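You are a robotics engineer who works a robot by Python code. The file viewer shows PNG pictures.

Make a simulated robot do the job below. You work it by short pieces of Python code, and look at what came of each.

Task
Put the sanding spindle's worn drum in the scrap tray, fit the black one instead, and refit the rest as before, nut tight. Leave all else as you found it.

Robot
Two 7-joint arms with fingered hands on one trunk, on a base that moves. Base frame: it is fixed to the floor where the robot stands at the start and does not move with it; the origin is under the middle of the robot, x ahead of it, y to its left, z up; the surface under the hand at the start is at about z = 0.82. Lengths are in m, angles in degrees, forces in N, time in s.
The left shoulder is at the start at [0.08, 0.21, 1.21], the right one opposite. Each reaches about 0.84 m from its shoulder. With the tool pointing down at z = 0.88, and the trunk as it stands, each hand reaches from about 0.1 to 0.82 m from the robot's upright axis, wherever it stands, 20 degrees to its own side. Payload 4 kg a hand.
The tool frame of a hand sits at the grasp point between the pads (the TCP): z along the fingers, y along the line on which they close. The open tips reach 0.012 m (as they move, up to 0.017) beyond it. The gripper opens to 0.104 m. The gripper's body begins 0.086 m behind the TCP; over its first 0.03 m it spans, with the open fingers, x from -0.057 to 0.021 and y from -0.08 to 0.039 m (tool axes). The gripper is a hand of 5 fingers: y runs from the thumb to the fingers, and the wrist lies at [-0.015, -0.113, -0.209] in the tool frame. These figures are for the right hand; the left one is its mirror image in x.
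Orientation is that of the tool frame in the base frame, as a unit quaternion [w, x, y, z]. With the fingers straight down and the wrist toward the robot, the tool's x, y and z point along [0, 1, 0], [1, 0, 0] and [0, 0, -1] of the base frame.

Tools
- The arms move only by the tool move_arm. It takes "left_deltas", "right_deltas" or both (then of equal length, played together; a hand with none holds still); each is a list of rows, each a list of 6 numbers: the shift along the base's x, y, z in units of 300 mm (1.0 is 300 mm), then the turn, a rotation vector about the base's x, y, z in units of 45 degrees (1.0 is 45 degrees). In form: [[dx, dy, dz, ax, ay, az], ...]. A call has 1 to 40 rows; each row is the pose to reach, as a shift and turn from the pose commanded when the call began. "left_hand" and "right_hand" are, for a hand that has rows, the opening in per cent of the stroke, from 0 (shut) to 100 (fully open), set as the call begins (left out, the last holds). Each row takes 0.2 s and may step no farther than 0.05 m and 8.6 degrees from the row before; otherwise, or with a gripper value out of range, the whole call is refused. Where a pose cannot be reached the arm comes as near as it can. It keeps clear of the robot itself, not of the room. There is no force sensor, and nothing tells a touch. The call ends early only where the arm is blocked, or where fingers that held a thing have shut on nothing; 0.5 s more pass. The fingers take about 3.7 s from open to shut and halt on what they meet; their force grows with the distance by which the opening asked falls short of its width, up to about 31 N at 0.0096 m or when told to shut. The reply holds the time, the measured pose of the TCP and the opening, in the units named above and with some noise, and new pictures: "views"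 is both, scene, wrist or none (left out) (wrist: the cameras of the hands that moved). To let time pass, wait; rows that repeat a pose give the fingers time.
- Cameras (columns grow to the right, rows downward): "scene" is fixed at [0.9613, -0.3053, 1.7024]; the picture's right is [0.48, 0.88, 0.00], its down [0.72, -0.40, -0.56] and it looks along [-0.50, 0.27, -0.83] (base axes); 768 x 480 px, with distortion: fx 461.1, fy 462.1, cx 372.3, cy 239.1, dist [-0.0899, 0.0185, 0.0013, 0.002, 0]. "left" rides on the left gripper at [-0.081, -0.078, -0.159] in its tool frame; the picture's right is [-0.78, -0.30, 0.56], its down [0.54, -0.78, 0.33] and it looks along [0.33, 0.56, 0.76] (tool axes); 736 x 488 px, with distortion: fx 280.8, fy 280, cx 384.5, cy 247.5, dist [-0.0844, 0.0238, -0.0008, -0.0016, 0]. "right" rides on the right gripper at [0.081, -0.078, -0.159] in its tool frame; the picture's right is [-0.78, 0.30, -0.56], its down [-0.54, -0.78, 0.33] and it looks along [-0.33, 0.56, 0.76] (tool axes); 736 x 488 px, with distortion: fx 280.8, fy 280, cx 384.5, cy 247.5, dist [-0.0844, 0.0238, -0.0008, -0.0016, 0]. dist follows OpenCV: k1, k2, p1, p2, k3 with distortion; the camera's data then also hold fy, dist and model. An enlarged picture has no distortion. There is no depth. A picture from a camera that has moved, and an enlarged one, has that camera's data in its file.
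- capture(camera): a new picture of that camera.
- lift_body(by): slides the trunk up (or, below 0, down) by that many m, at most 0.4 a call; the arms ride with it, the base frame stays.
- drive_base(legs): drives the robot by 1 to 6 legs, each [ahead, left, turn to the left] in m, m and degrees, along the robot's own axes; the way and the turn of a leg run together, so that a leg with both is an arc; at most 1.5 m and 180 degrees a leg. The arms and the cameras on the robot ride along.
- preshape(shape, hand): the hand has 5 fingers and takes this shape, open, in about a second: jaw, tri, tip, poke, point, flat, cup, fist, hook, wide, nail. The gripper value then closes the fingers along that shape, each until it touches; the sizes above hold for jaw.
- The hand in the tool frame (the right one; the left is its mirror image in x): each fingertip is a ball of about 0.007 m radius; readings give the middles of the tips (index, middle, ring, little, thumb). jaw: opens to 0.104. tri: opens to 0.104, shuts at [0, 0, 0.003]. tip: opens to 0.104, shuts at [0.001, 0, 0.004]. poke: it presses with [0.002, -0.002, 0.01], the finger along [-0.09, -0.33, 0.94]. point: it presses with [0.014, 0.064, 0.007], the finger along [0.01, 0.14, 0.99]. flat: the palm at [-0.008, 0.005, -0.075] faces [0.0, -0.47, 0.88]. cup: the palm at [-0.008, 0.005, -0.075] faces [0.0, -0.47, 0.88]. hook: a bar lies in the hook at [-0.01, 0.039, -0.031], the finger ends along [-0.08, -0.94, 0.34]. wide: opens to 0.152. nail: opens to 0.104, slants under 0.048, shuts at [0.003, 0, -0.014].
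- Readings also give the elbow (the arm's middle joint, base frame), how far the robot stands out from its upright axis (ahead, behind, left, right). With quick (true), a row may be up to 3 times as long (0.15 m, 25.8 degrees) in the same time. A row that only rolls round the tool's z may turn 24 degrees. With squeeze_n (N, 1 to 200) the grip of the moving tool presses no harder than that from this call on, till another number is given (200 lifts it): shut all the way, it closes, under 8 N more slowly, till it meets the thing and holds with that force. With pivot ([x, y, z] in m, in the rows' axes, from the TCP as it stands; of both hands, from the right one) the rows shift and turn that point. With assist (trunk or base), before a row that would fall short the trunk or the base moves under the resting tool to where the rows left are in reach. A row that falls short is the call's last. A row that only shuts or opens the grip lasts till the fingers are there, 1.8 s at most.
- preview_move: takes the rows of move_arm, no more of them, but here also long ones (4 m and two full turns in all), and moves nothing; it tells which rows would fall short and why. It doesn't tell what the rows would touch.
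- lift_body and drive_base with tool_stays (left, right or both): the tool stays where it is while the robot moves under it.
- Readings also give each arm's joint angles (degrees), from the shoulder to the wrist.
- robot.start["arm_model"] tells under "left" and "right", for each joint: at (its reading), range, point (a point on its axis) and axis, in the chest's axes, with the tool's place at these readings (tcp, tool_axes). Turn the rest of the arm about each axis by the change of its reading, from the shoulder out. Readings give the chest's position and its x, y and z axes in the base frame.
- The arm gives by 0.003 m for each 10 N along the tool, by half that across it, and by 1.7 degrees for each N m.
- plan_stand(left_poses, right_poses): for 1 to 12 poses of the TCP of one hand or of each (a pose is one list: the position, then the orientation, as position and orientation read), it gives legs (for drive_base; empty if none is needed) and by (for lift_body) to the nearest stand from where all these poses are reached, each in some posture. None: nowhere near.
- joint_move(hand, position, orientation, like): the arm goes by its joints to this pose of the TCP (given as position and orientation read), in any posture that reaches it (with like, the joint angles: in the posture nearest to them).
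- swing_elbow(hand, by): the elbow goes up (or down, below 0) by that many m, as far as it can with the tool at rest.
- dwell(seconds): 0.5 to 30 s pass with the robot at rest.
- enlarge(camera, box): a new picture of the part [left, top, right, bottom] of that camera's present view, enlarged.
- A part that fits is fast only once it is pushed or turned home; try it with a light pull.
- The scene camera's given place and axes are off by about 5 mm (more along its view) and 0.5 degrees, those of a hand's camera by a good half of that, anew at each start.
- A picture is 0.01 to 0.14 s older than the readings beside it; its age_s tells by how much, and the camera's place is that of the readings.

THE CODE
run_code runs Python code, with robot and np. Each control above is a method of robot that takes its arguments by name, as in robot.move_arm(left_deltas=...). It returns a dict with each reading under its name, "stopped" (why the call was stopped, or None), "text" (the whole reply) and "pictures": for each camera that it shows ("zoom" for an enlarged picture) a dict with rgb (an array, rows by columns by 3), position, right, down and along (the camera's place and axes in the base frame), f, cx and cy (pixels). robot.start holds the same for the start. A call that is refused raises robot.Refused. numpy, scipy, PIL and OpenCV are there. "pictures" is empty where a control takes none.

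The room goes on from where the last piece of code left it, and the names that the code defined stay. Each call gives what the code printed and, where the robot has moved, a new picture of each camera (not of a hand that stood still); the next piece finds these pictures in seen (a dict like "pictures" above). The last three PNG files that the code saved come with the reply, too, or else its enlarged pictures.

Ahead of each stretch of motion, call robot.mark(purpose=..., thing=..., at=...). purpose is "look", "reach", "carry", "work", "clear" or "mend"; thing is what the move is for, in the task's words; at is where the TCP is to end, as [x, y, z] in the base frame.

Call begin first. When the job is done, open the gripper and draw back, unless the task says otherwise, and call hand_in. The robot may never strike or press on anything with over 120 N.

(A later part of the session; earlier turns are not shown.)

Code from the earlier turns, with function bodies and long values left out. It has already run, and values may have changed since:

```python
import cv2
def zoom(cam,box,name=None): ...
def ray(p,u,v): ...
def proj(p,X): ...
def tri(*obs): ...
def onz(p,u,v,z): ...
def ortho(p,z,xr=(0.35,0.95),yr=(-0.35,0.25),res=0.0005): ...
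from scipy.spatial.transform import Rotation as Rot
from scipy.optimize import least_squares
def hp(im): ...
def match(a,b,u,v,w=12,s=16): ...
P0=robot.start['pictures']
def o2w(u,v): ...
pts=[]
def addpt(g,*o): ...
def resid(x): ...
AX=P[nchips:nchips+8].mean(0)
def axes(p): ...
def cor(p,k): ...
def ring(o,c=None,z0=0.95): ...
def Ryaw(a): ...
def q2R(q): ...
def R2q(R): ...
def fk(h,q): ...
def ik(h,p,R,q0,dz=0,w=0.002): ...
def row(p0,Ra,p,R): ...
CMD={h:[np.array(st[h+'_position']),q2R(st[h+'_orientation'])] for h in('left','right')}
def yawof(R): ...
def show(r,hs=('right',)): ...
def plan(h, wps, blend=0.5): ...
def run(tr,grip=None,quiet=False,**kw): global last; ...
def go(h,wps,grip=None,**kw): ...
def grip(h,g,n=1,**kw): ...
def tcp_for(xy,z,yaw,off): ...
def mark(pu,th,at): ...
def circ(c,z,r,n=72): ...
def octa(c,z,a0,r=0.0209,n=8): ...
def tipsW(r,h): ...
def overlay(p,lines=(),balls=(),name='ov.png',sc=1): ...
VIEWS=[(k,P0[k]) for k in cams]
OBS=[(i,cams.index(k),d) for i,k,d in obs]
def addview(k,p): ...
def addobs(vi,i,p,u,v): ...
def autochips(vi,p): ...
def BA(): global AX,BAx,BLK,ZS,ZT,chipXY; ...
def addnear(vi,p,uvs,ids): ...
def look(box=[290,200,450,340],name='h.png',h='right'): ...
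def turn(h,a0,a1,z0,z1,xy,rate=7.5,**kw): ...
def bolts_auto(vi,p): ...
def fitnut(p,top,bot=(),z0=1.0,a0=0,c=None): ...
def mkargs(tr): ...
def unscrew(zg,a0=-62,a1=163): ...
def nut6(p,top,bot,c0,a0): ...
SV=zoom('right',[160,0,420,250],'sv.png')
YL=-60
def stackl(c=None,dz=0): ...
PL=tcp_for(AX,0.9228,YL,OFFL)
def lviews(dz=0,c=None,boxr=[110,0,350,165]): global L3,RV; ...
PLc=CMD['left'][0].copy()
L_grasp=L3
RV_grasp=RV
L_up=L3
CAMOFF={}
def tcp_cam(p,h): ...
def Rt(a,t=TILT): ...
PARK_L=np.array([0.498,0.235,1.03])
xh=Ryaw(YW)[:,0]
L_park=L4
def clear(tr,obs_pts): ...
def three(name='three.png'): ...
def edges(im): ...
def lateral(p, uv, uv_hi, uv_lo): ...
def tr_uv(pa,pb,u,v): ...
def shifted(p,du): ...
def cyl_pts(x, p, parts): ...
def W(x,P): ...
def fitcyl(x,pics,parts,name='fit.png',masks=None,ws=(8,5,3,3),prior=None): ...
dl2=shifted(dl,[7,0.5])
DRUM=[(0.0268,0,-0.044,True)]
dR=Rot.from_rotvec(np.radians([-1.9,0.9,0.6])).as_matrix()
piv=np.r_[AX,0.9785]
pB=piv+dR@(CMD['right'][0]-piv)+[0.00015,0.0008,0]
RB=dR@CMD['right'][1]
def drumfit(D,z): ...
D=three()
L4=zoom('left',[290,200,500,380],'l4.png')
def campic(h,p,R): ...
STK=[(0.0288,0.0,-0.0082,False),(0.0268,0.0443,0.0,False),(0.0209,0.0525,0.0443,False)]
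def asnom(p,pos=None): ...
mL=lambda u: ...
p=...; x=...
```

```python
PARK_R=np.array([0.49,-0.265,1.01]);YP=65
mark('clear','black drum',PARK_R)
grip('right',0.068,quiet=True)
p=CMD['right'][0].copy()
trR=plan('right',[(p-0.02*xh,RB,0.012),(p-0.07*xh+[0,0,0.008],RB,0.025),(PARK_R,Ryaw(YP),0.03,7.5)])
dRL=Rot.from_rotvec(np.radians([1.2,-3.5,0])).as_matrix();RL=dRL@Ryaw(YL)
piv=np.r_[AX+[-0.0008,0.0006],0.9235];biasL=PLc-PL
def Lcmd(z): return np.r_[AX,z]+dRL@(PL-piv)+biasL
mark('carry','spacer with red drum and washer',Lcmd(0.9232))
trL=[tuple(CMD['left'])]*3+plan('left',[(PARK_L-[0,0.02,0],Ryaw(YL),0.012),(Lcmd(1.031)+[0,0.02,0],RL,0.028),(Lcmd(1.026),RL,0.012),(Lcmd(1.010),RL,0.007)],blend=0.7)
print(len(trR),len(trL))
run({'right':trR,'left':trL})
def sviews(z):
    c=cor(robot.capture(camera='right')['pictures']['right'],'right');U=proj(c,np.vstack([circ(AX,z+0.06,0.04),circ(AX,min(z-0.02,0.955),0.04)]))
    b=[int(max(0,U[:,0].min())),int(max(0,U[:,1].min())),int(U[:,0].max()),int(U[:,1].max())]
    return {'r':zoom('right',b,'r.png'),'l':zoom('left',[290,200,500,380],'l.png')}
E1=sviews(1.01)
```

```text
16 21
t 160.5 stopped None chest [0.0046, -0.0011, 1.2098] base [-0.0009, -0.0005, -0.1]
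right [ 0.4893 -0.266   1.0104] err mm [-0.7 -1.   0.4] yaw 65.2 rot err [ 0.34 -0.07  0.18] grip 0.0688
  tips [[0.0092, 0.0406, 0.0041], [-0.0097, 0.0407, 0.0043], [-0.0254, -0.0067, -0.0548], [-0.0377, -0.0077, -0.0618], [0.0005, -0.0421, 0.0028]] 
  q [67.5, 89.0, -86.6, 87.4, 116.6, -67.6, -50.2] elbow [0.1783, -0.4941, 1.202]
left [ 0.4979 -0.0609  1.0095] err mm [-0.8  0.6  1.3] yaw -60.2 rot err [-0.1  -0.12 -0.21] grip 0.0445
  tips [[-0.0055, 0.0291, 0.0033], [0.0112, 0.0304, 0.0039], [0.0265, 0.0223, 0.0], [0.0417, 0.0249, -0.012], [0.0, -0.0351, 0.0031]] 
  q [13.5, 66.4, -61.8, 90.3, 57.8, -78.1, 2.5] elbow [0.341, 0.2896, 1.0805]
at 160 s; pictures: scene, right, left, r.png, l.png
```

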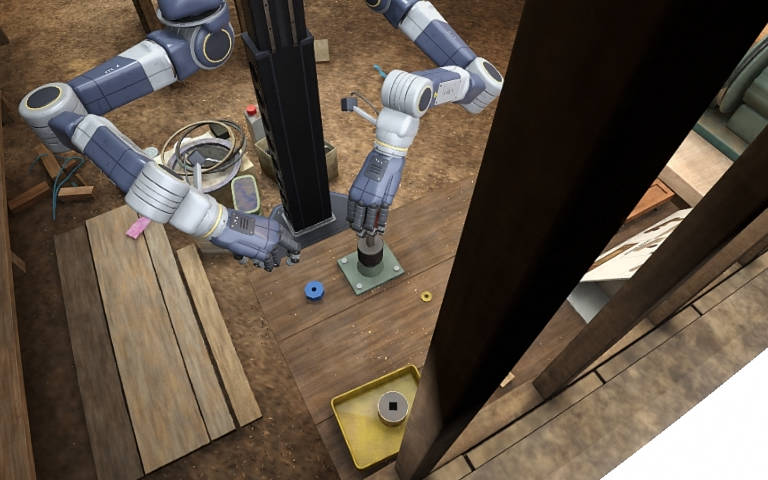

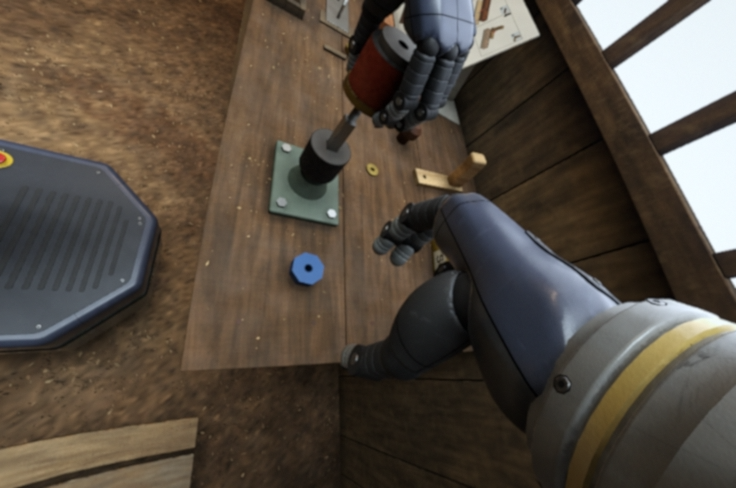

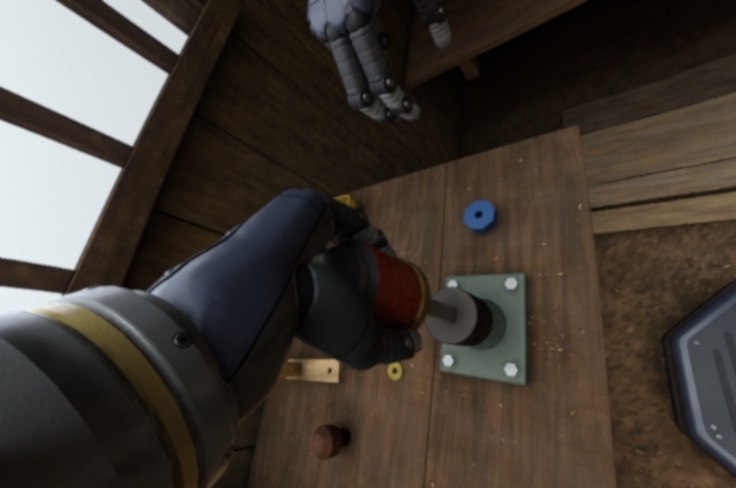

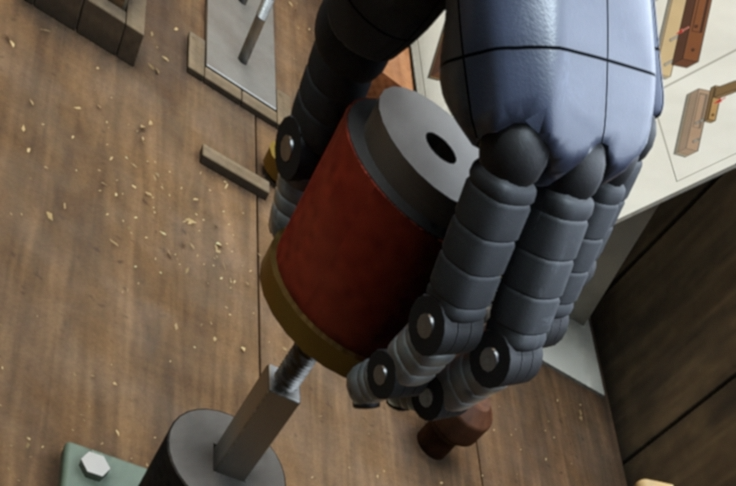

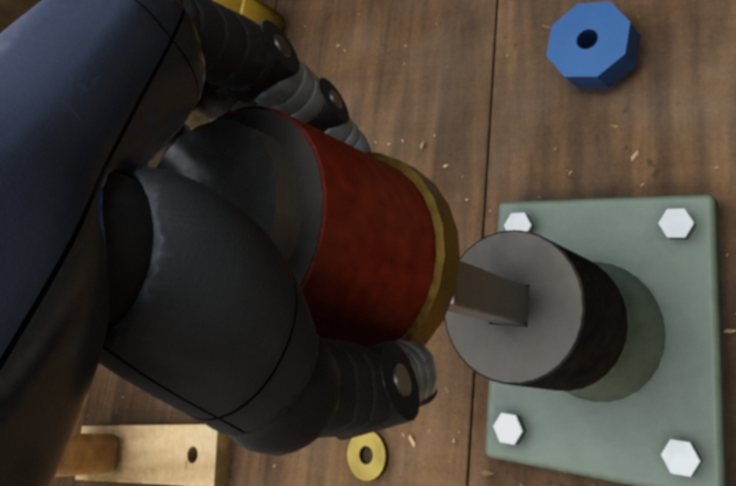

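```python
def register(k,pics,extra=()):
    n0=len(OBS);vi=addview(k,pics[0])
    for p in pics: bolts_auto(vi,p);autochips(vi,p)
    P=BAx[22:22+2*len(pts)].reshape(-1,2);o=OBS[n0:];del OBS[n0:];VIEWS.pop()
    c=cor(pics[0],k);A=axes(c)@np.linalg.inv(axes(pics[0]))
    X=[np.r_[P[i],ZS[int(pts[i][2])]] for i,_,_ in o];Dd=[A@d for _,_,d in o]
    for Xw,p,u,v in extra: X.append(Xw);Dd.append(A@ray(p,u,v)[1])
    X=np.array(X);Dd=np.array(Dd)
    f=lambda y:np.r_[np.cross(X-c['position']-y[:3],Rot.from_rotvec(y[3:]).apply(Dd)).ravel()/0.0002,y[:3]/0.0012,np.degrees(y[3:])/0.25]
    s=least_squares(f,np.zeros(6),x_scale=0.001,loss='cauchy',f_scale=2);y=s.x
    print(k,len(X),'shift',y[:3]*1000,np.degrees(y[3:]),'res',(np.linalg.norm(s.fun[:-6].reshape(-1,3),axis=1)*0.2).round(1))
    B=Rot.from_rotvec(y[3:]).as_matrix()@axes(c)
    return dict(position=c['position']+y[:3],right=B[:,0],down=B[:,1],along=B[:,2])
rb=[zoom('right',[255,125,405,235]),zoom('right',[300,140,460,250]),zoom('right',[190,220,370,350])]
lb=[zoom('left',[430,260,560,395]),zoom('left',[360,330,600,488]),zoom('left',[380,150,600,290])]
regR=register('right',rb);regL=register('left',lb)
def shaftl(): return [octa(AX,z,45,0.0068*2**.5,4) for z in(0.9143,0.966)]+[circ(AX,0.9143,0.0268),circ(AX,0.966,0.005),circ(AX,0.98,0.005)]
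er,el=dict(E1['r'],**regR),dict(E1['l'],**regL)
mR=lambda u:(u[:,0]<470-(u[:,1]-160)*0.42)&~((u[:,1]>345)&(u[:,0]>345))
x=fitcyl([AX[0],AX[1],1.010,0,0],[er,el],STK,'fit.png',[mR,mL],ws=(10,6,4,3,3));xs=x
print('bottom',(x[:2]-AX)*1000,'top',(W(x,np.array([[0,0,0.0525]]))[0,:2]-AX)*1000)
overlay(er,shaftl()+[W(x,circ([0,0],0.0525,r)) for r in(0.0055,0.0209)]+[W(x,circ([0,0],z,r)) for z,r in((0.0443,0.0268),(0,0.0268),(-0.0082,0.0288))],name='ov1.png',sc=2)
overlay(el,shaftl()+[W(x,circ([0,0],0.0525,r)) for r in(0.0055,0.0209)]+[W(x,circ([0,0],z,r)) for z,r in((0.0443,0.0268),(0,0.0268),(-0.0082,0.0288))],name='ov2.png',sc=2)
```

```text
right 14 shift [0.4523 0.0213 0.5784] [ 0.1321 -0.0004  0.0395] res [0.1 0.1 0.  0.2 0.1 0.3 0.1 0.1 0.2 0.1 0.4 0.2 0.2 0.2]
area 2228
area 2207
left 14 shift [1.1557 0.5212 0.5165] [-0.1527  0.0414  0.0451] res [0.1 0.1 0.1 0.1 0.1 0.1 0.1 0.1 0.2 0.1 0.2 0.3 0.2 0.1]
fit [ 0.499  -0.0593  1.0087 -0.5716 -1.4523] n [178, 136] med 0.53
bottom [1.1726 0.62  ] top [-0.1579  1.1436]
at 160 s; pictures: fit.png, ov1.png, ov2.png
```

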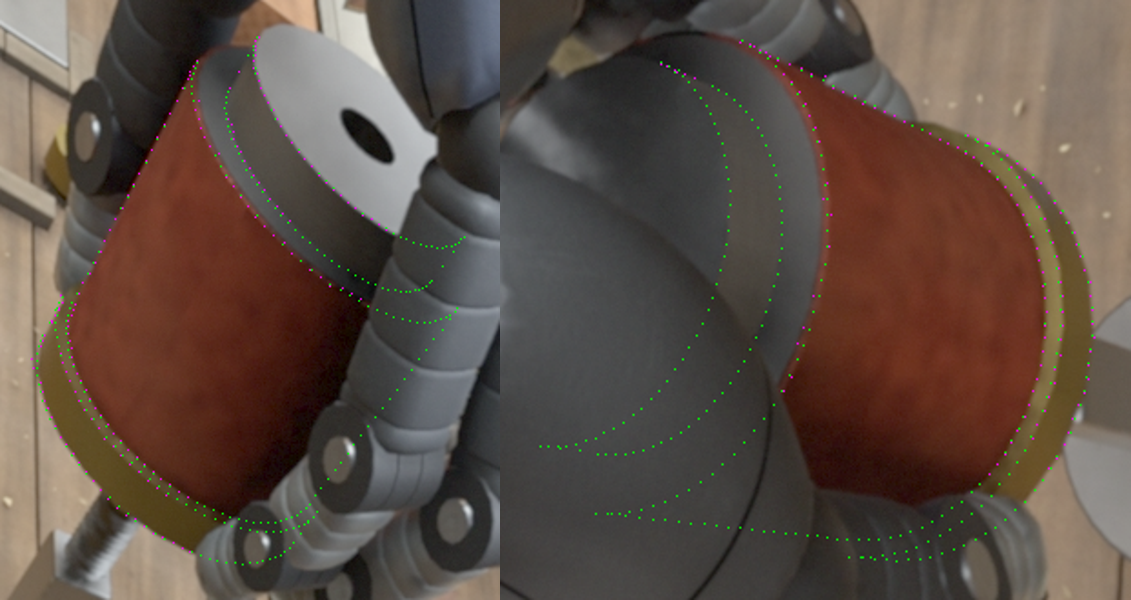

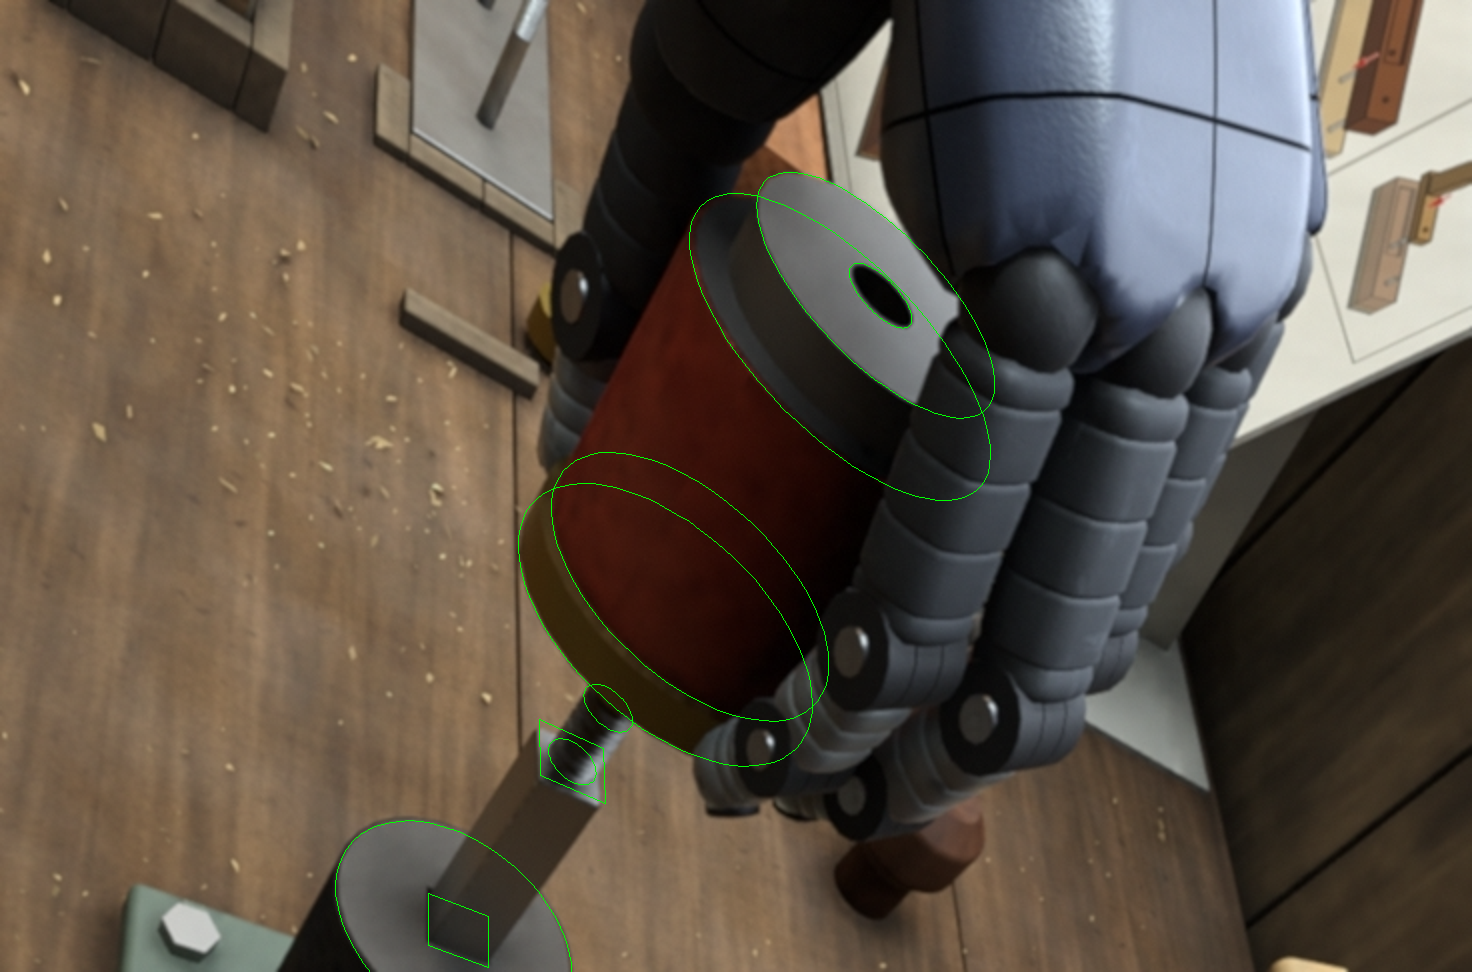

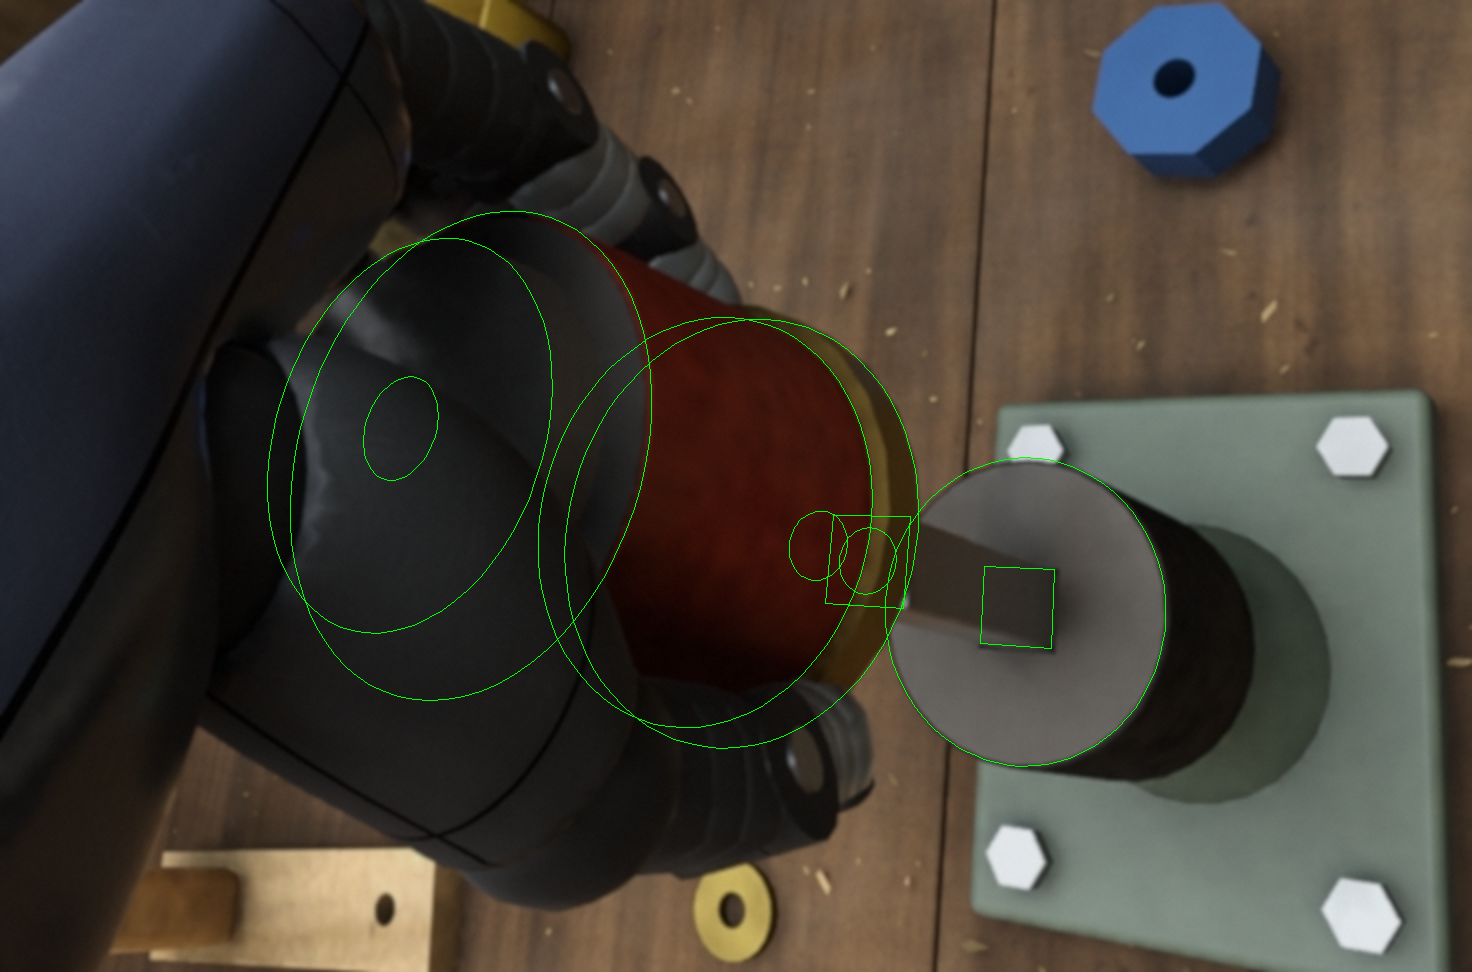

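```python
def unwrap(p,x,a0,a1):
    a=np.radians(np.arange(a0,a1,0.25));z=np.arange(0.041,0.003,-0.00015);A,Z=np.meshgrid(a,z)
    uv=proj(p,W(np.array(x,float),np.c_[0.0268*np.cos(A).ravel(),0.0268*np.sin(A).ravel(),Z.ravel()])).reshape(A.shape+(2,)).astype(np.float32)
    g=np.log(cv2.remap(p['rgb'][...,0].astype(np.float32),uv[...,0]-.5,uv[...,1]-.5,cv2.INTER_LINEAR)+5)
    return cv2.GaussianBlur(g,(0,0),2)-cv2.GaussianBlur(g,(0,0),14)
def twist(pa,xa,pb,xb,a0,a1):
    A=unwrap(pa,xa,a0,a1);B=unwrap(pb,xb,a0-10,a1+10);r=cv2.matchTemplate(B,A[15:-15],cv2.TM_CCOEFF_NORMED);_,m,_,l=cv2.minMaxLoc(r);return (l[0]-40)*0.25,l[1]-15,round(m,2)
xg=fitcyl([AX[0],AX[1],0.9232,0,0],[asnom(L_grasp)],STK,'fit.png',[mL],ws=(10,6,4,3,3))
print('left cam',twist(asnom(L_grasp),xg,el,xs,140,205))
rg=cor(RV_grasp,'right');xg2=fitcyl([AX[0],AX[1],0.9232,0,0],[rg],STK,'fit.png',[lambda u:u[:,0]<410],ws=(10,6,4,3,3),prior=np.array([.001,.001,.001,.1,.1]))
print('right cam',twist(rg,xg2,er,xs,195,255))
print('orig',twist(cor(SV,'right'),[*AX,0.9232,0,0],er,xs,195,255))
```

```text
fit [ 0.4976 -0.0603  0.9251 -0.1686 -0.517 ] n [150] med 0.37
left cam (-0.25, 2, 0.76)
fit [ 0.4975 -0.0635  0.9277  0.5706 -0.7913] n [174] med 0.46
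right cam (1.5, 0, 0.82)
orig (-4.5, -15, 0.15)
at 160 s; pictures: fit.png
```

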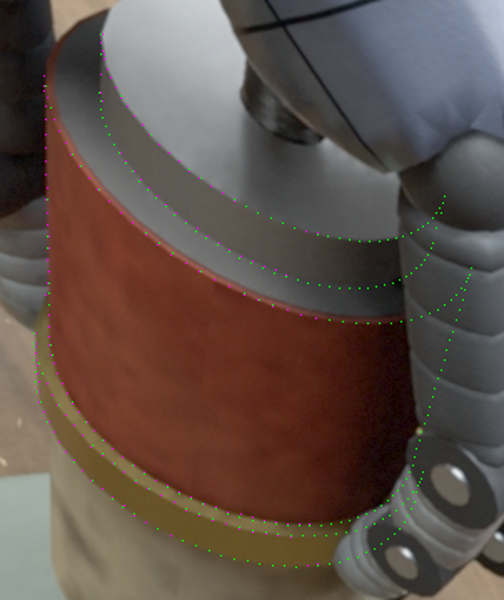

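```python
def Lcorrect(x,extra=(0,0),yaw=0,gain=1.0):
    dR=Rot.from_rotvec(np.radians([-x[3]*gain,-x[4]*gain,yaw])).as_matrix()
    return np.r_[AX+extra,x[2]]+dR@(CMD['left'][0]-x[:3]),dR@CMD['left'][1]
pl,Rl=Lcorrect(xs,(-0.0002,0),-0.5)
go('left',[(pl+[0,0,-0.004],Rl,0.003),(pl+[0,0,0.9765-xs[2]],Rl,0.006)])
def smeasure(z):
    global E1,er,el
    E1=sviews(z)
    regR=register('right',[zoom('right',[255,125,405,235]),zoom('right',[300,140,460,250]),zoom('right',[190,220,370,350])])
    regL=register('left',[zoom('left',[420,250,550,395]),zoom('left',[340,330,580,488]),zoom('left',[380,150,600,290])])
    er,el=dict(E1['r'],**regR),dict(E1['l'],**regL)
    u0=proj(er,np.r_[AX,z+0.0525])[0];u1=proj(er,np.r_[AX,z])[0]
    mR=lambda u:(u[:,0]<u0[0]+20+(u[:,1]-u0[1])*(u1[0]-u0[0])/(u1[1]-u0[1]))
    x=fitcyl([AX[0],AX[1],z,0,0],[er,el],STK,'fit.png',[mR,mL],ws=(10,6,4,3,3))
    print('bottom',(x[:2]-AX)*1000,'top',(W(x,np.array([[0,0,0.0525]]))[0,:2]-AX)*1000)
    ls=shaftl()[:3]+[W(x,circ([0,0],0.0525,r)) for r in(0.0055,0.0209)]+[W(x,circ([0,0],z,r)) for z,r in((0.0443,0.0268),(0,0.0268),(-0.0082,0.0288))]
    overlay(er,ls,name='ov1.png',sc=2);overlay(el,ls,name='ov2.png',sc=2);return x
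xs=smeasure(0.9765)
```

```text
t 162.3 stopped None chest [0.0045, -0.0012, 1.2099] base [-0.0009, -0.0005, -0.1]
left [ 0.4944 -0.0609  0.976 ] err mm [-2.9  1.2 -0. ] yaw -60.7 rot err [ 0.01 -0.08 -0.14] grip 0.0446
  tips [[-0.0055, 0.0291, 0.0033], [0.0112, 0.0304, 0.0039], [0.0265, 0.0223, 0.0], [0.0417, 0.0249, -0.012], [0.0, -0.0351, 0.0031]] 
  q [13.7, 62.8, -63.8, 88.9, 56.3, -76.2, 0.7] elbow [0.3319, 0.2884, 1.0642]
right 14 shift [-0.5231  0.388  -0.3227] [-0.0404  0.0558 -0.0381] res [0.1 0.1 0.  0.3 0.1 0.3 0.1 0.2 0.2 0.3 0.4 0.2 0.1 0.1]
area 2065
area 2078
left 12 shift [1.2415 0.886  1.3312] [-0.1032 -0.0545  0.0831] res [0.1 0.1 0.1 3.7 0.1 0.1 0.1 0.1 0.1 0.2 0.3 0.3]
fit [ 0.4961 -0.0597  0.9757  0.3977  0.88  ] n [147, 138] med 0.53
bottom [-1.6667  0.1984] top [-0.8604 -0.166 ]
at 162 s; pictures: scene, left, fit.png, ov1.png, ov2.png
```

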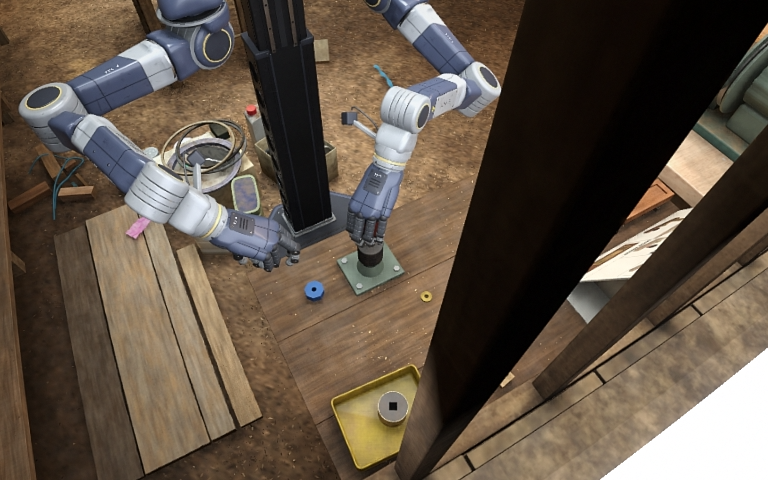

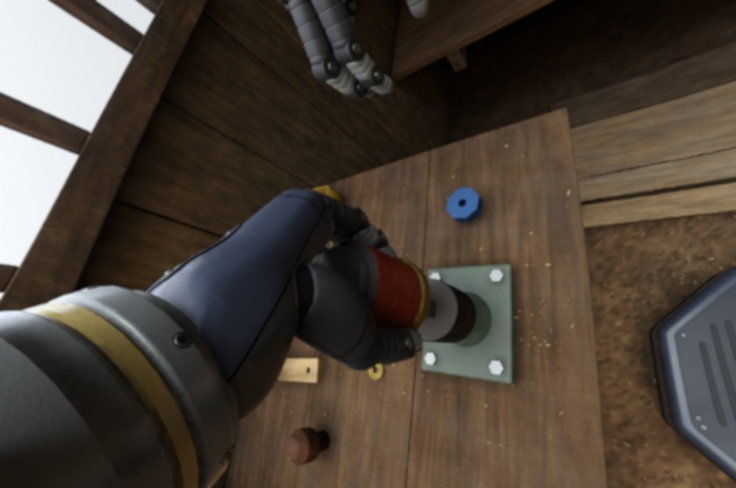

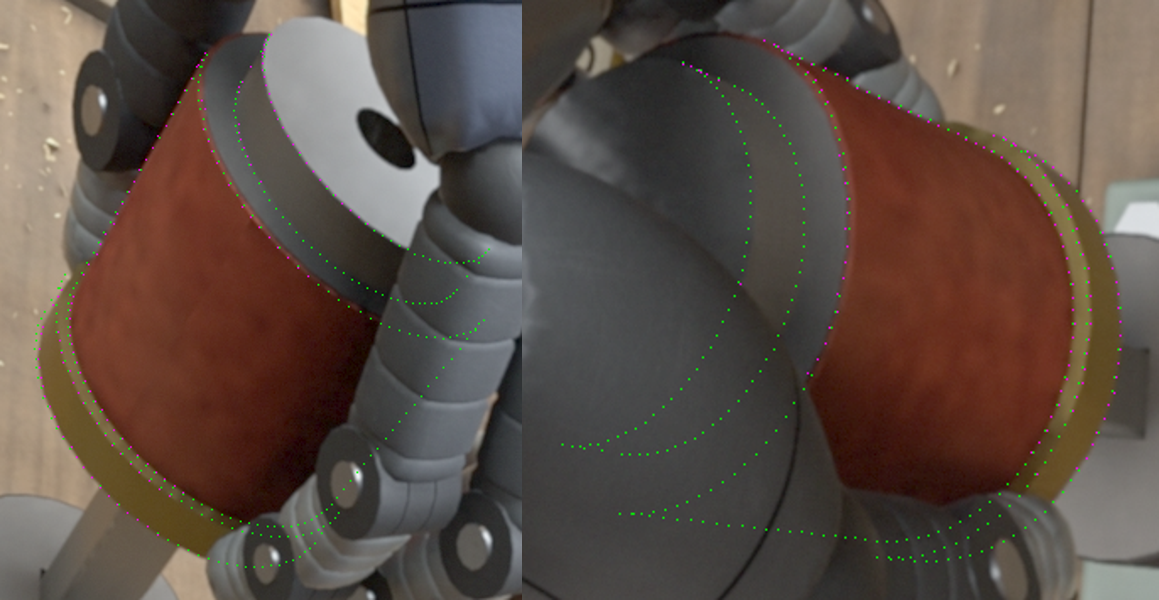

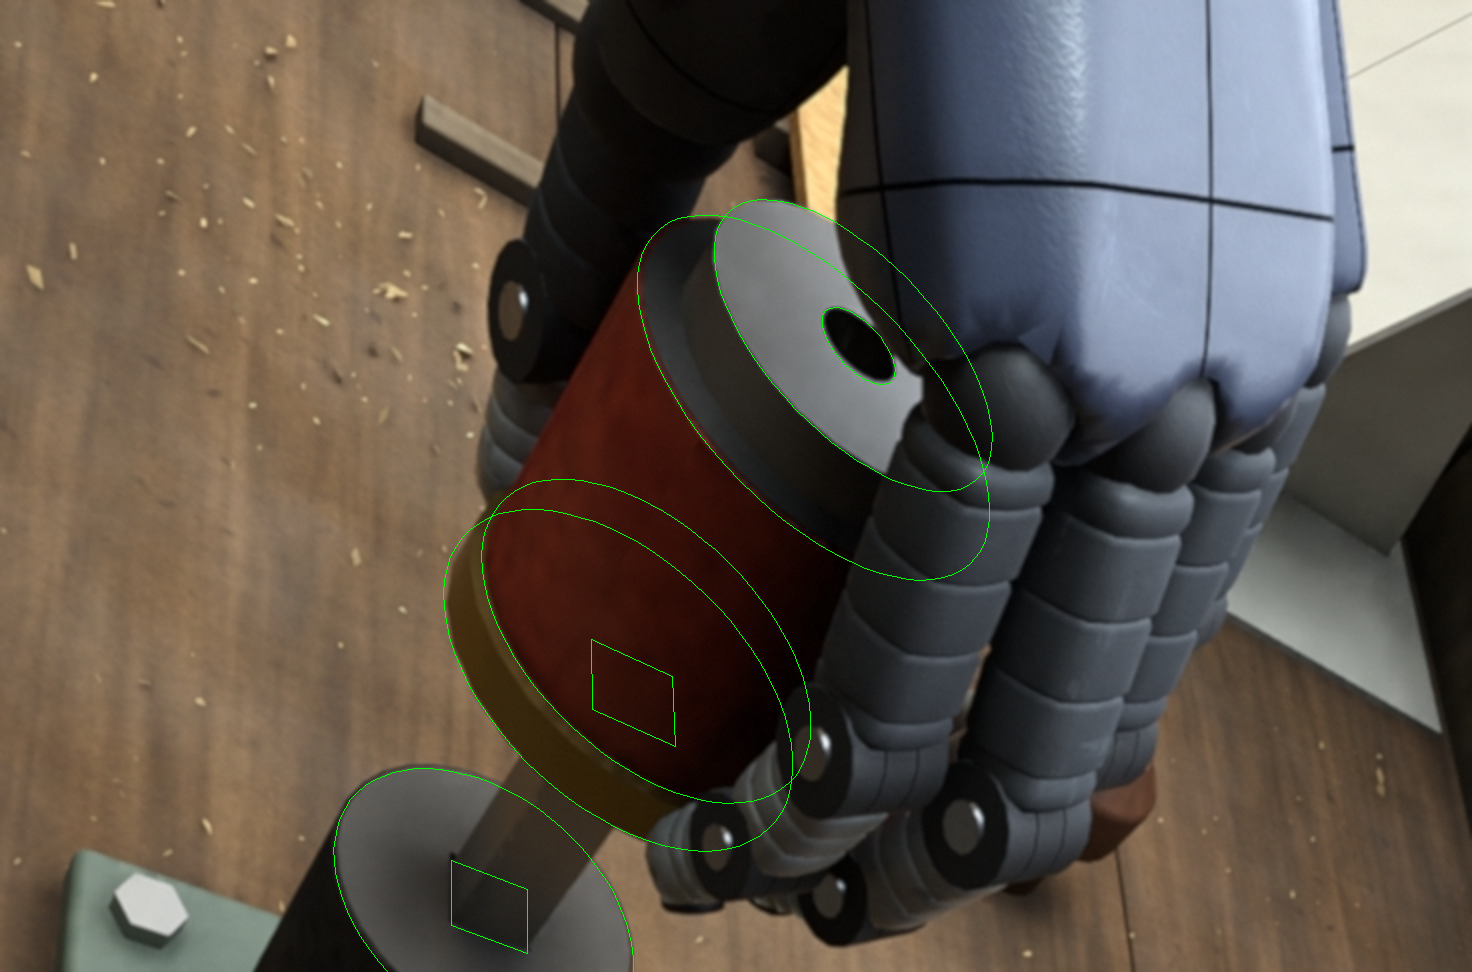

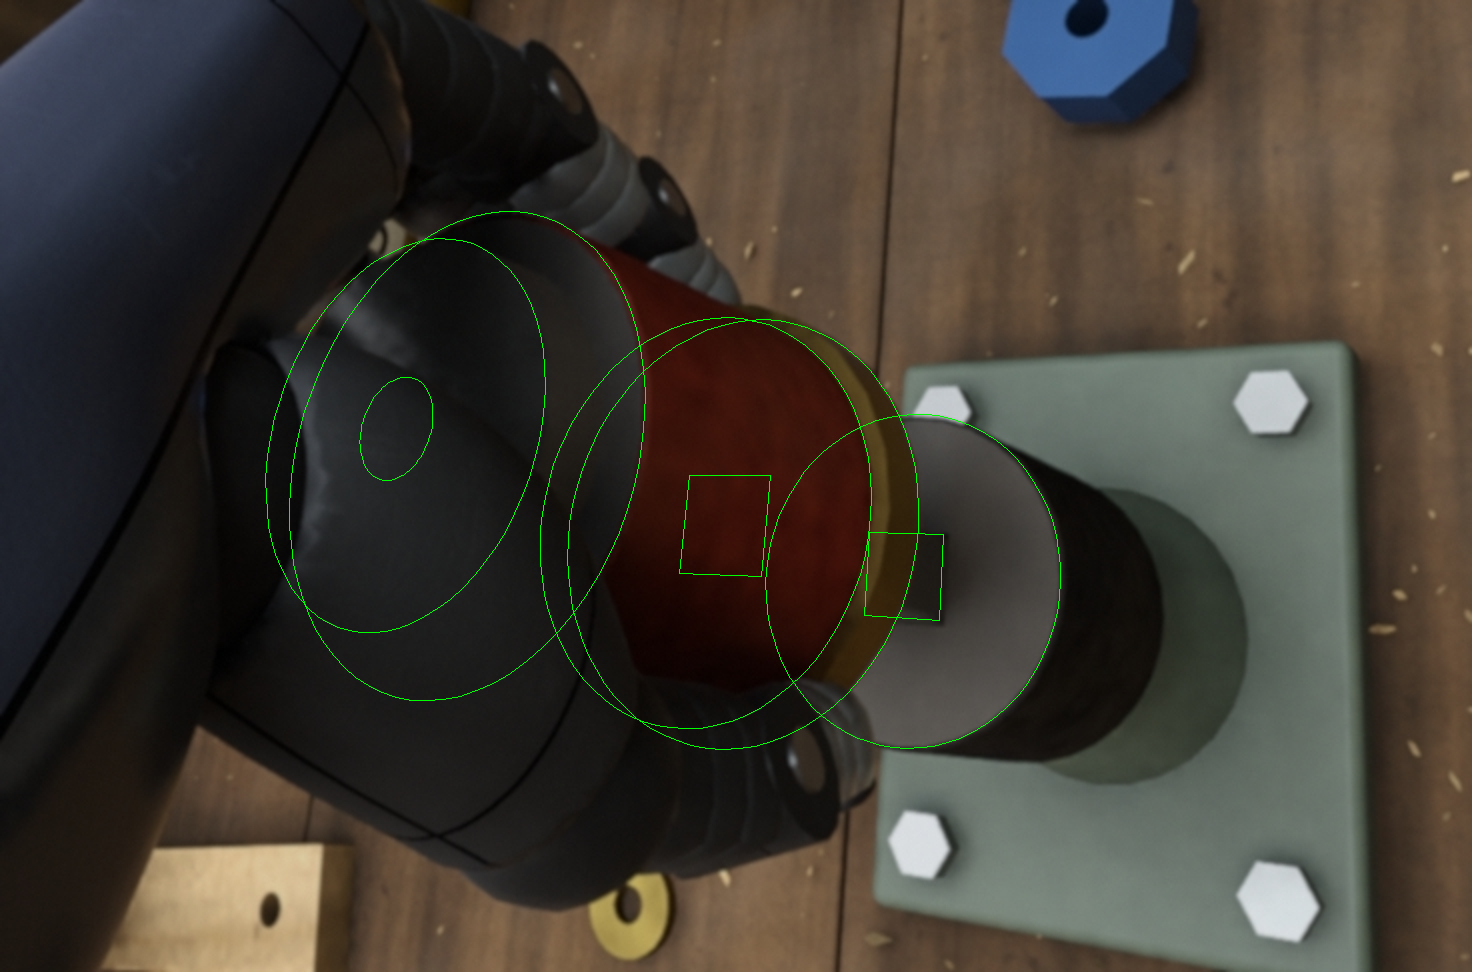

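```python
pl,Rl=Lcorrect(xs,(-0.0001,0.0002),0,0.6)
go('left',[(pl+[0,0,-0.0012],Rl,0.0012),(pl+[0,0,0.960-xs[2]],Rl,0.0025)])
xs=smeasure(0.960)
```

```text
t 164.7 stopped None chest [0.0045, -0.0012, 1.2099] base [-0.0009, -0.0005, -0.1]
left [ 0.4978 -0.0624  0.9603] err mm [-1.1 -0.3 -0. ] yaw -60.7 rot err [ 0.03 -0.09 -0.16] grip 0.045
  tips [[-0.0055, 0.0291, 0.0033], [0.0112, 0.0304, 0.0039], [0.0265, 0.0223, 0.0], [0.0417, 0.0249, -0.012], [-0.0013, -0.0331, 0.0028]] 
  q [14.4, 60.5, -64.9, 88.8, 54.4, -73.9, -0.3] elbow [0.3247, 0.2908, 1.0553]
right 15 shift [-0.4617  0.3159 -0.2606] [-0.0301  0.0583 -0.0286] res [0.1 0.1 0.1 0.3 0.1 0.2 0.4 0.1 0.3 0.1 0.2 0.4 0.2 0.1 0.2]
left 12 shift [ 0.951   1.3906 -0.1043] [-0.0264  0.0357  0.0376] res [0.1 0.1 0.1 0.1 0.1 0.1 0.1 0.2 0.3 0.3 0.4 6.1]
fit [ 0.4976 -0.06    0.9606  0.867  -0.4611] n [151, 140] med 0.52
bottom [-0.1601 -0.0906] top [-0.5826 -0.8851]
at 165 s; pictures: scene, left, fit.png, ov1.png, ov2.png
```

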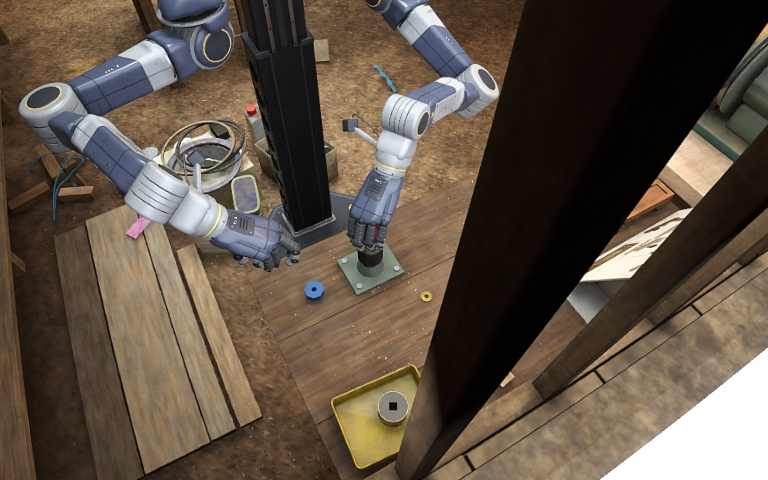

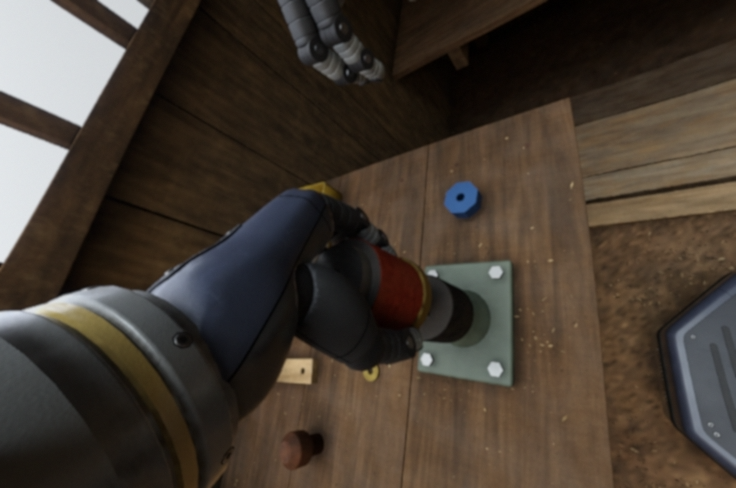

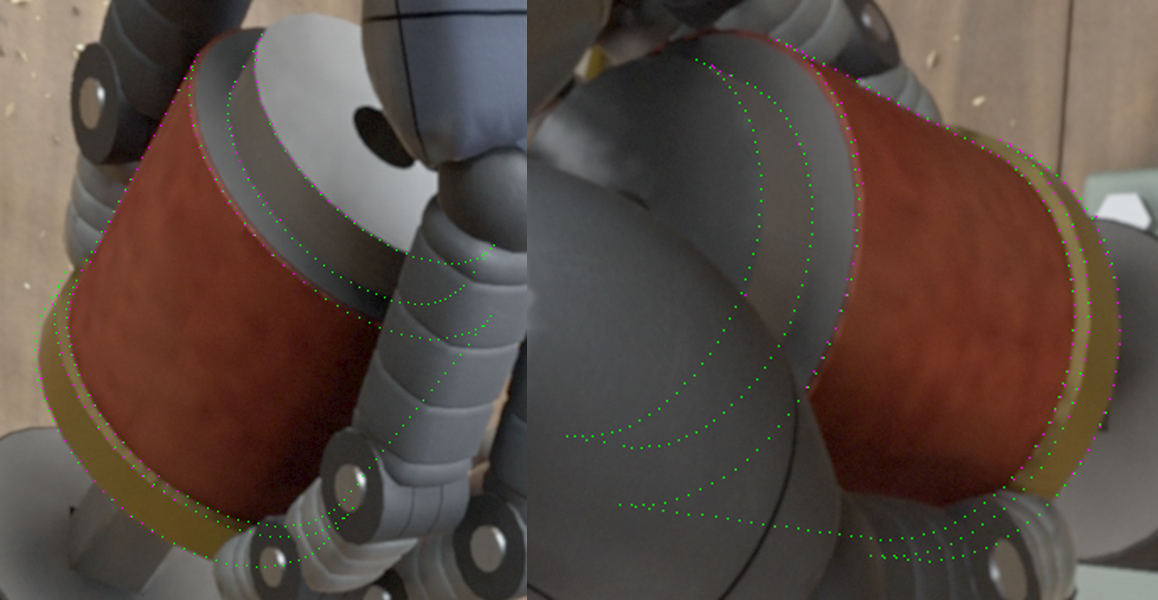

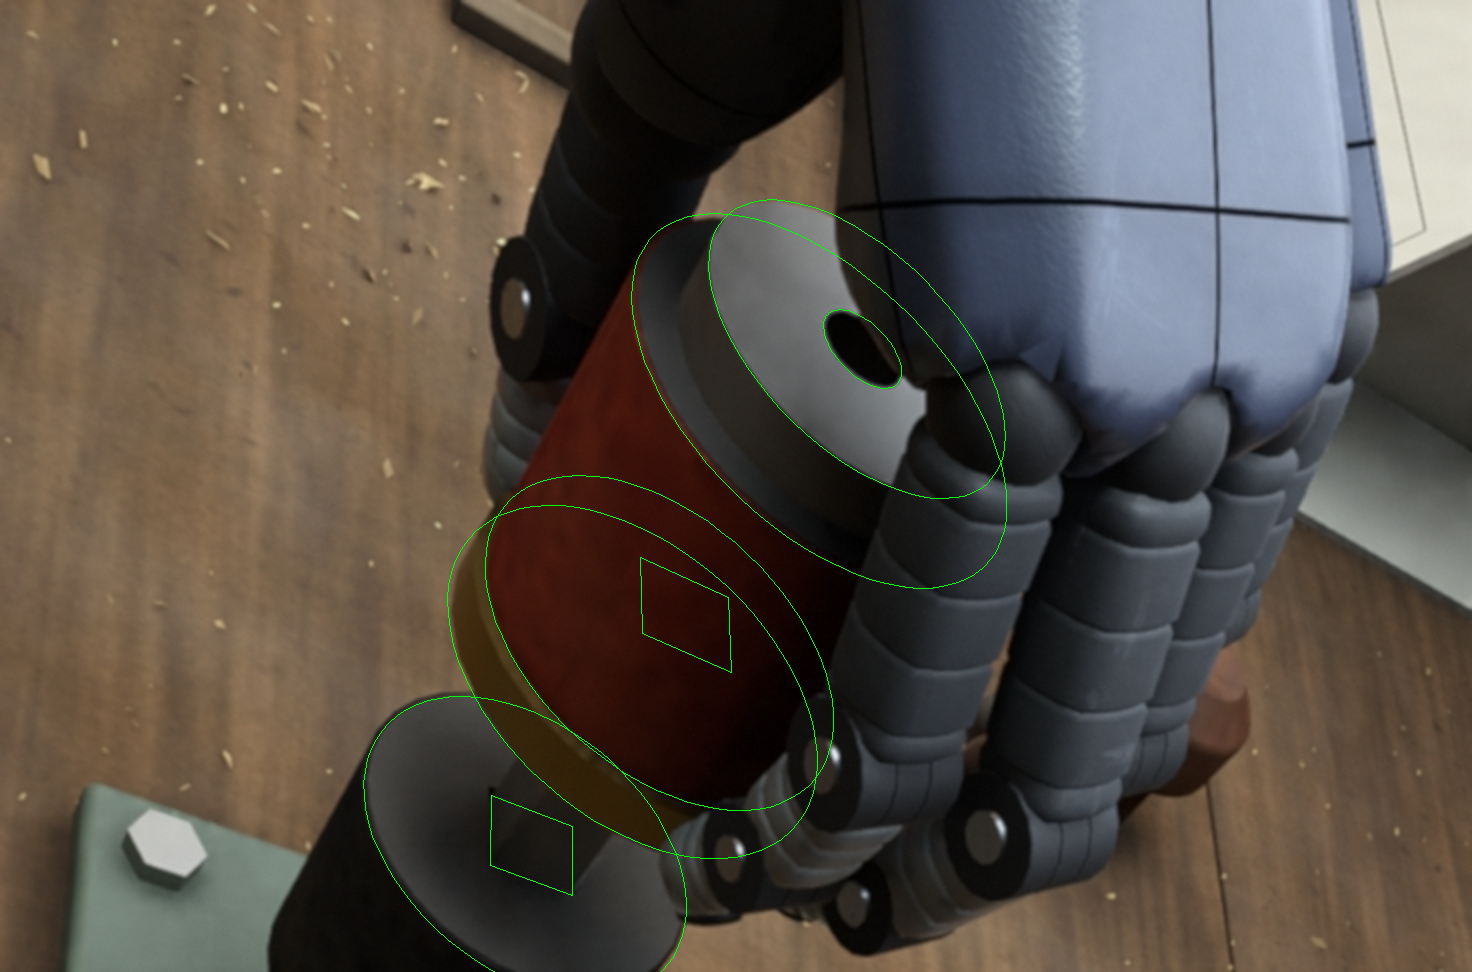

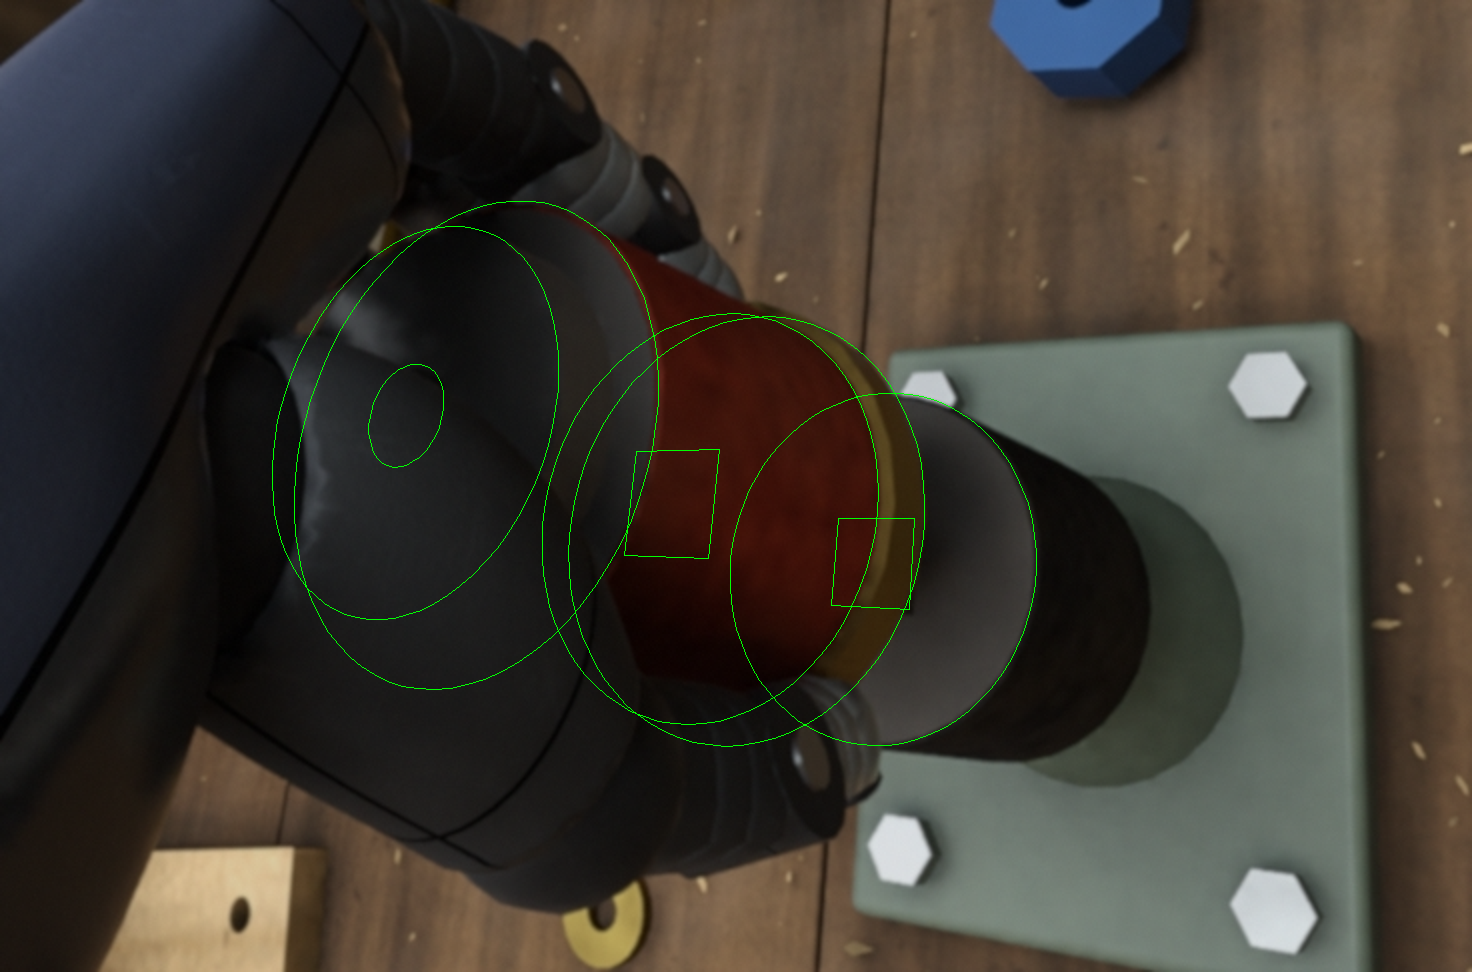

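```python
pl,Rl=Lcorrect(xs,(-0.0001,0),0,0.7)
go('left',[(pl+[0,0,-0.005],Rl,0.0025),(pl+[0,0,0.943-xs[2]],Rl,0.003)])
xs=smeasure(0.943)
```

```text
t 166.6 stopped None chest [0.0044, -0.0012, 1.2099] base [-0.0009, -0.0005, -0.1]
left [ 0.4973 -0.0619  0.9433] err mm [-1.6  0.1  0.5] yaw -60.6 rot err [ 0.21 -0.17 -0.05] grip 0.0449
  tips [[-0.0055, 0.0291, 0.0033], [0.0117, 0.0311, 0.0042], [0.0265, 0.0223, 0.0], [0.0417, 0.0249, -0.012], [0.0, -0.0327, 0.0039]] 
  q [14.9, 58.2, -65.9, 88.3, 53.2, -72.0, -1.3] elbow [0.3189, 0.2916, 1.0424]
right 16 shift [-0.6558  0.2942 -0.4529] [-0.021   0.0272 -0.0274] res [0.1 0.1 0.  0.4 0.1 0.2 0.2 0.1 0.3 0.1 0.1 0.4 0.2 0.  0.1 3.7]
left 11 shift [1.4346 0.2112 0.7113] [-0.0778  0.1422  0.0207] res [0.3 0.2 0.1 0.3 0.1 0.  0.2 0.2 1.5 0.2 0.2]
fit [ 0.4978 -0.0602  0.9431  0.1757 -0.8556] n [156, 134] med 0.5
bottom [ 0.002  -0.2712] top [-0.7819 -0.4321]
at 167 s; pictures: scene, left, fit.png, ov1.png, ov2.png
```

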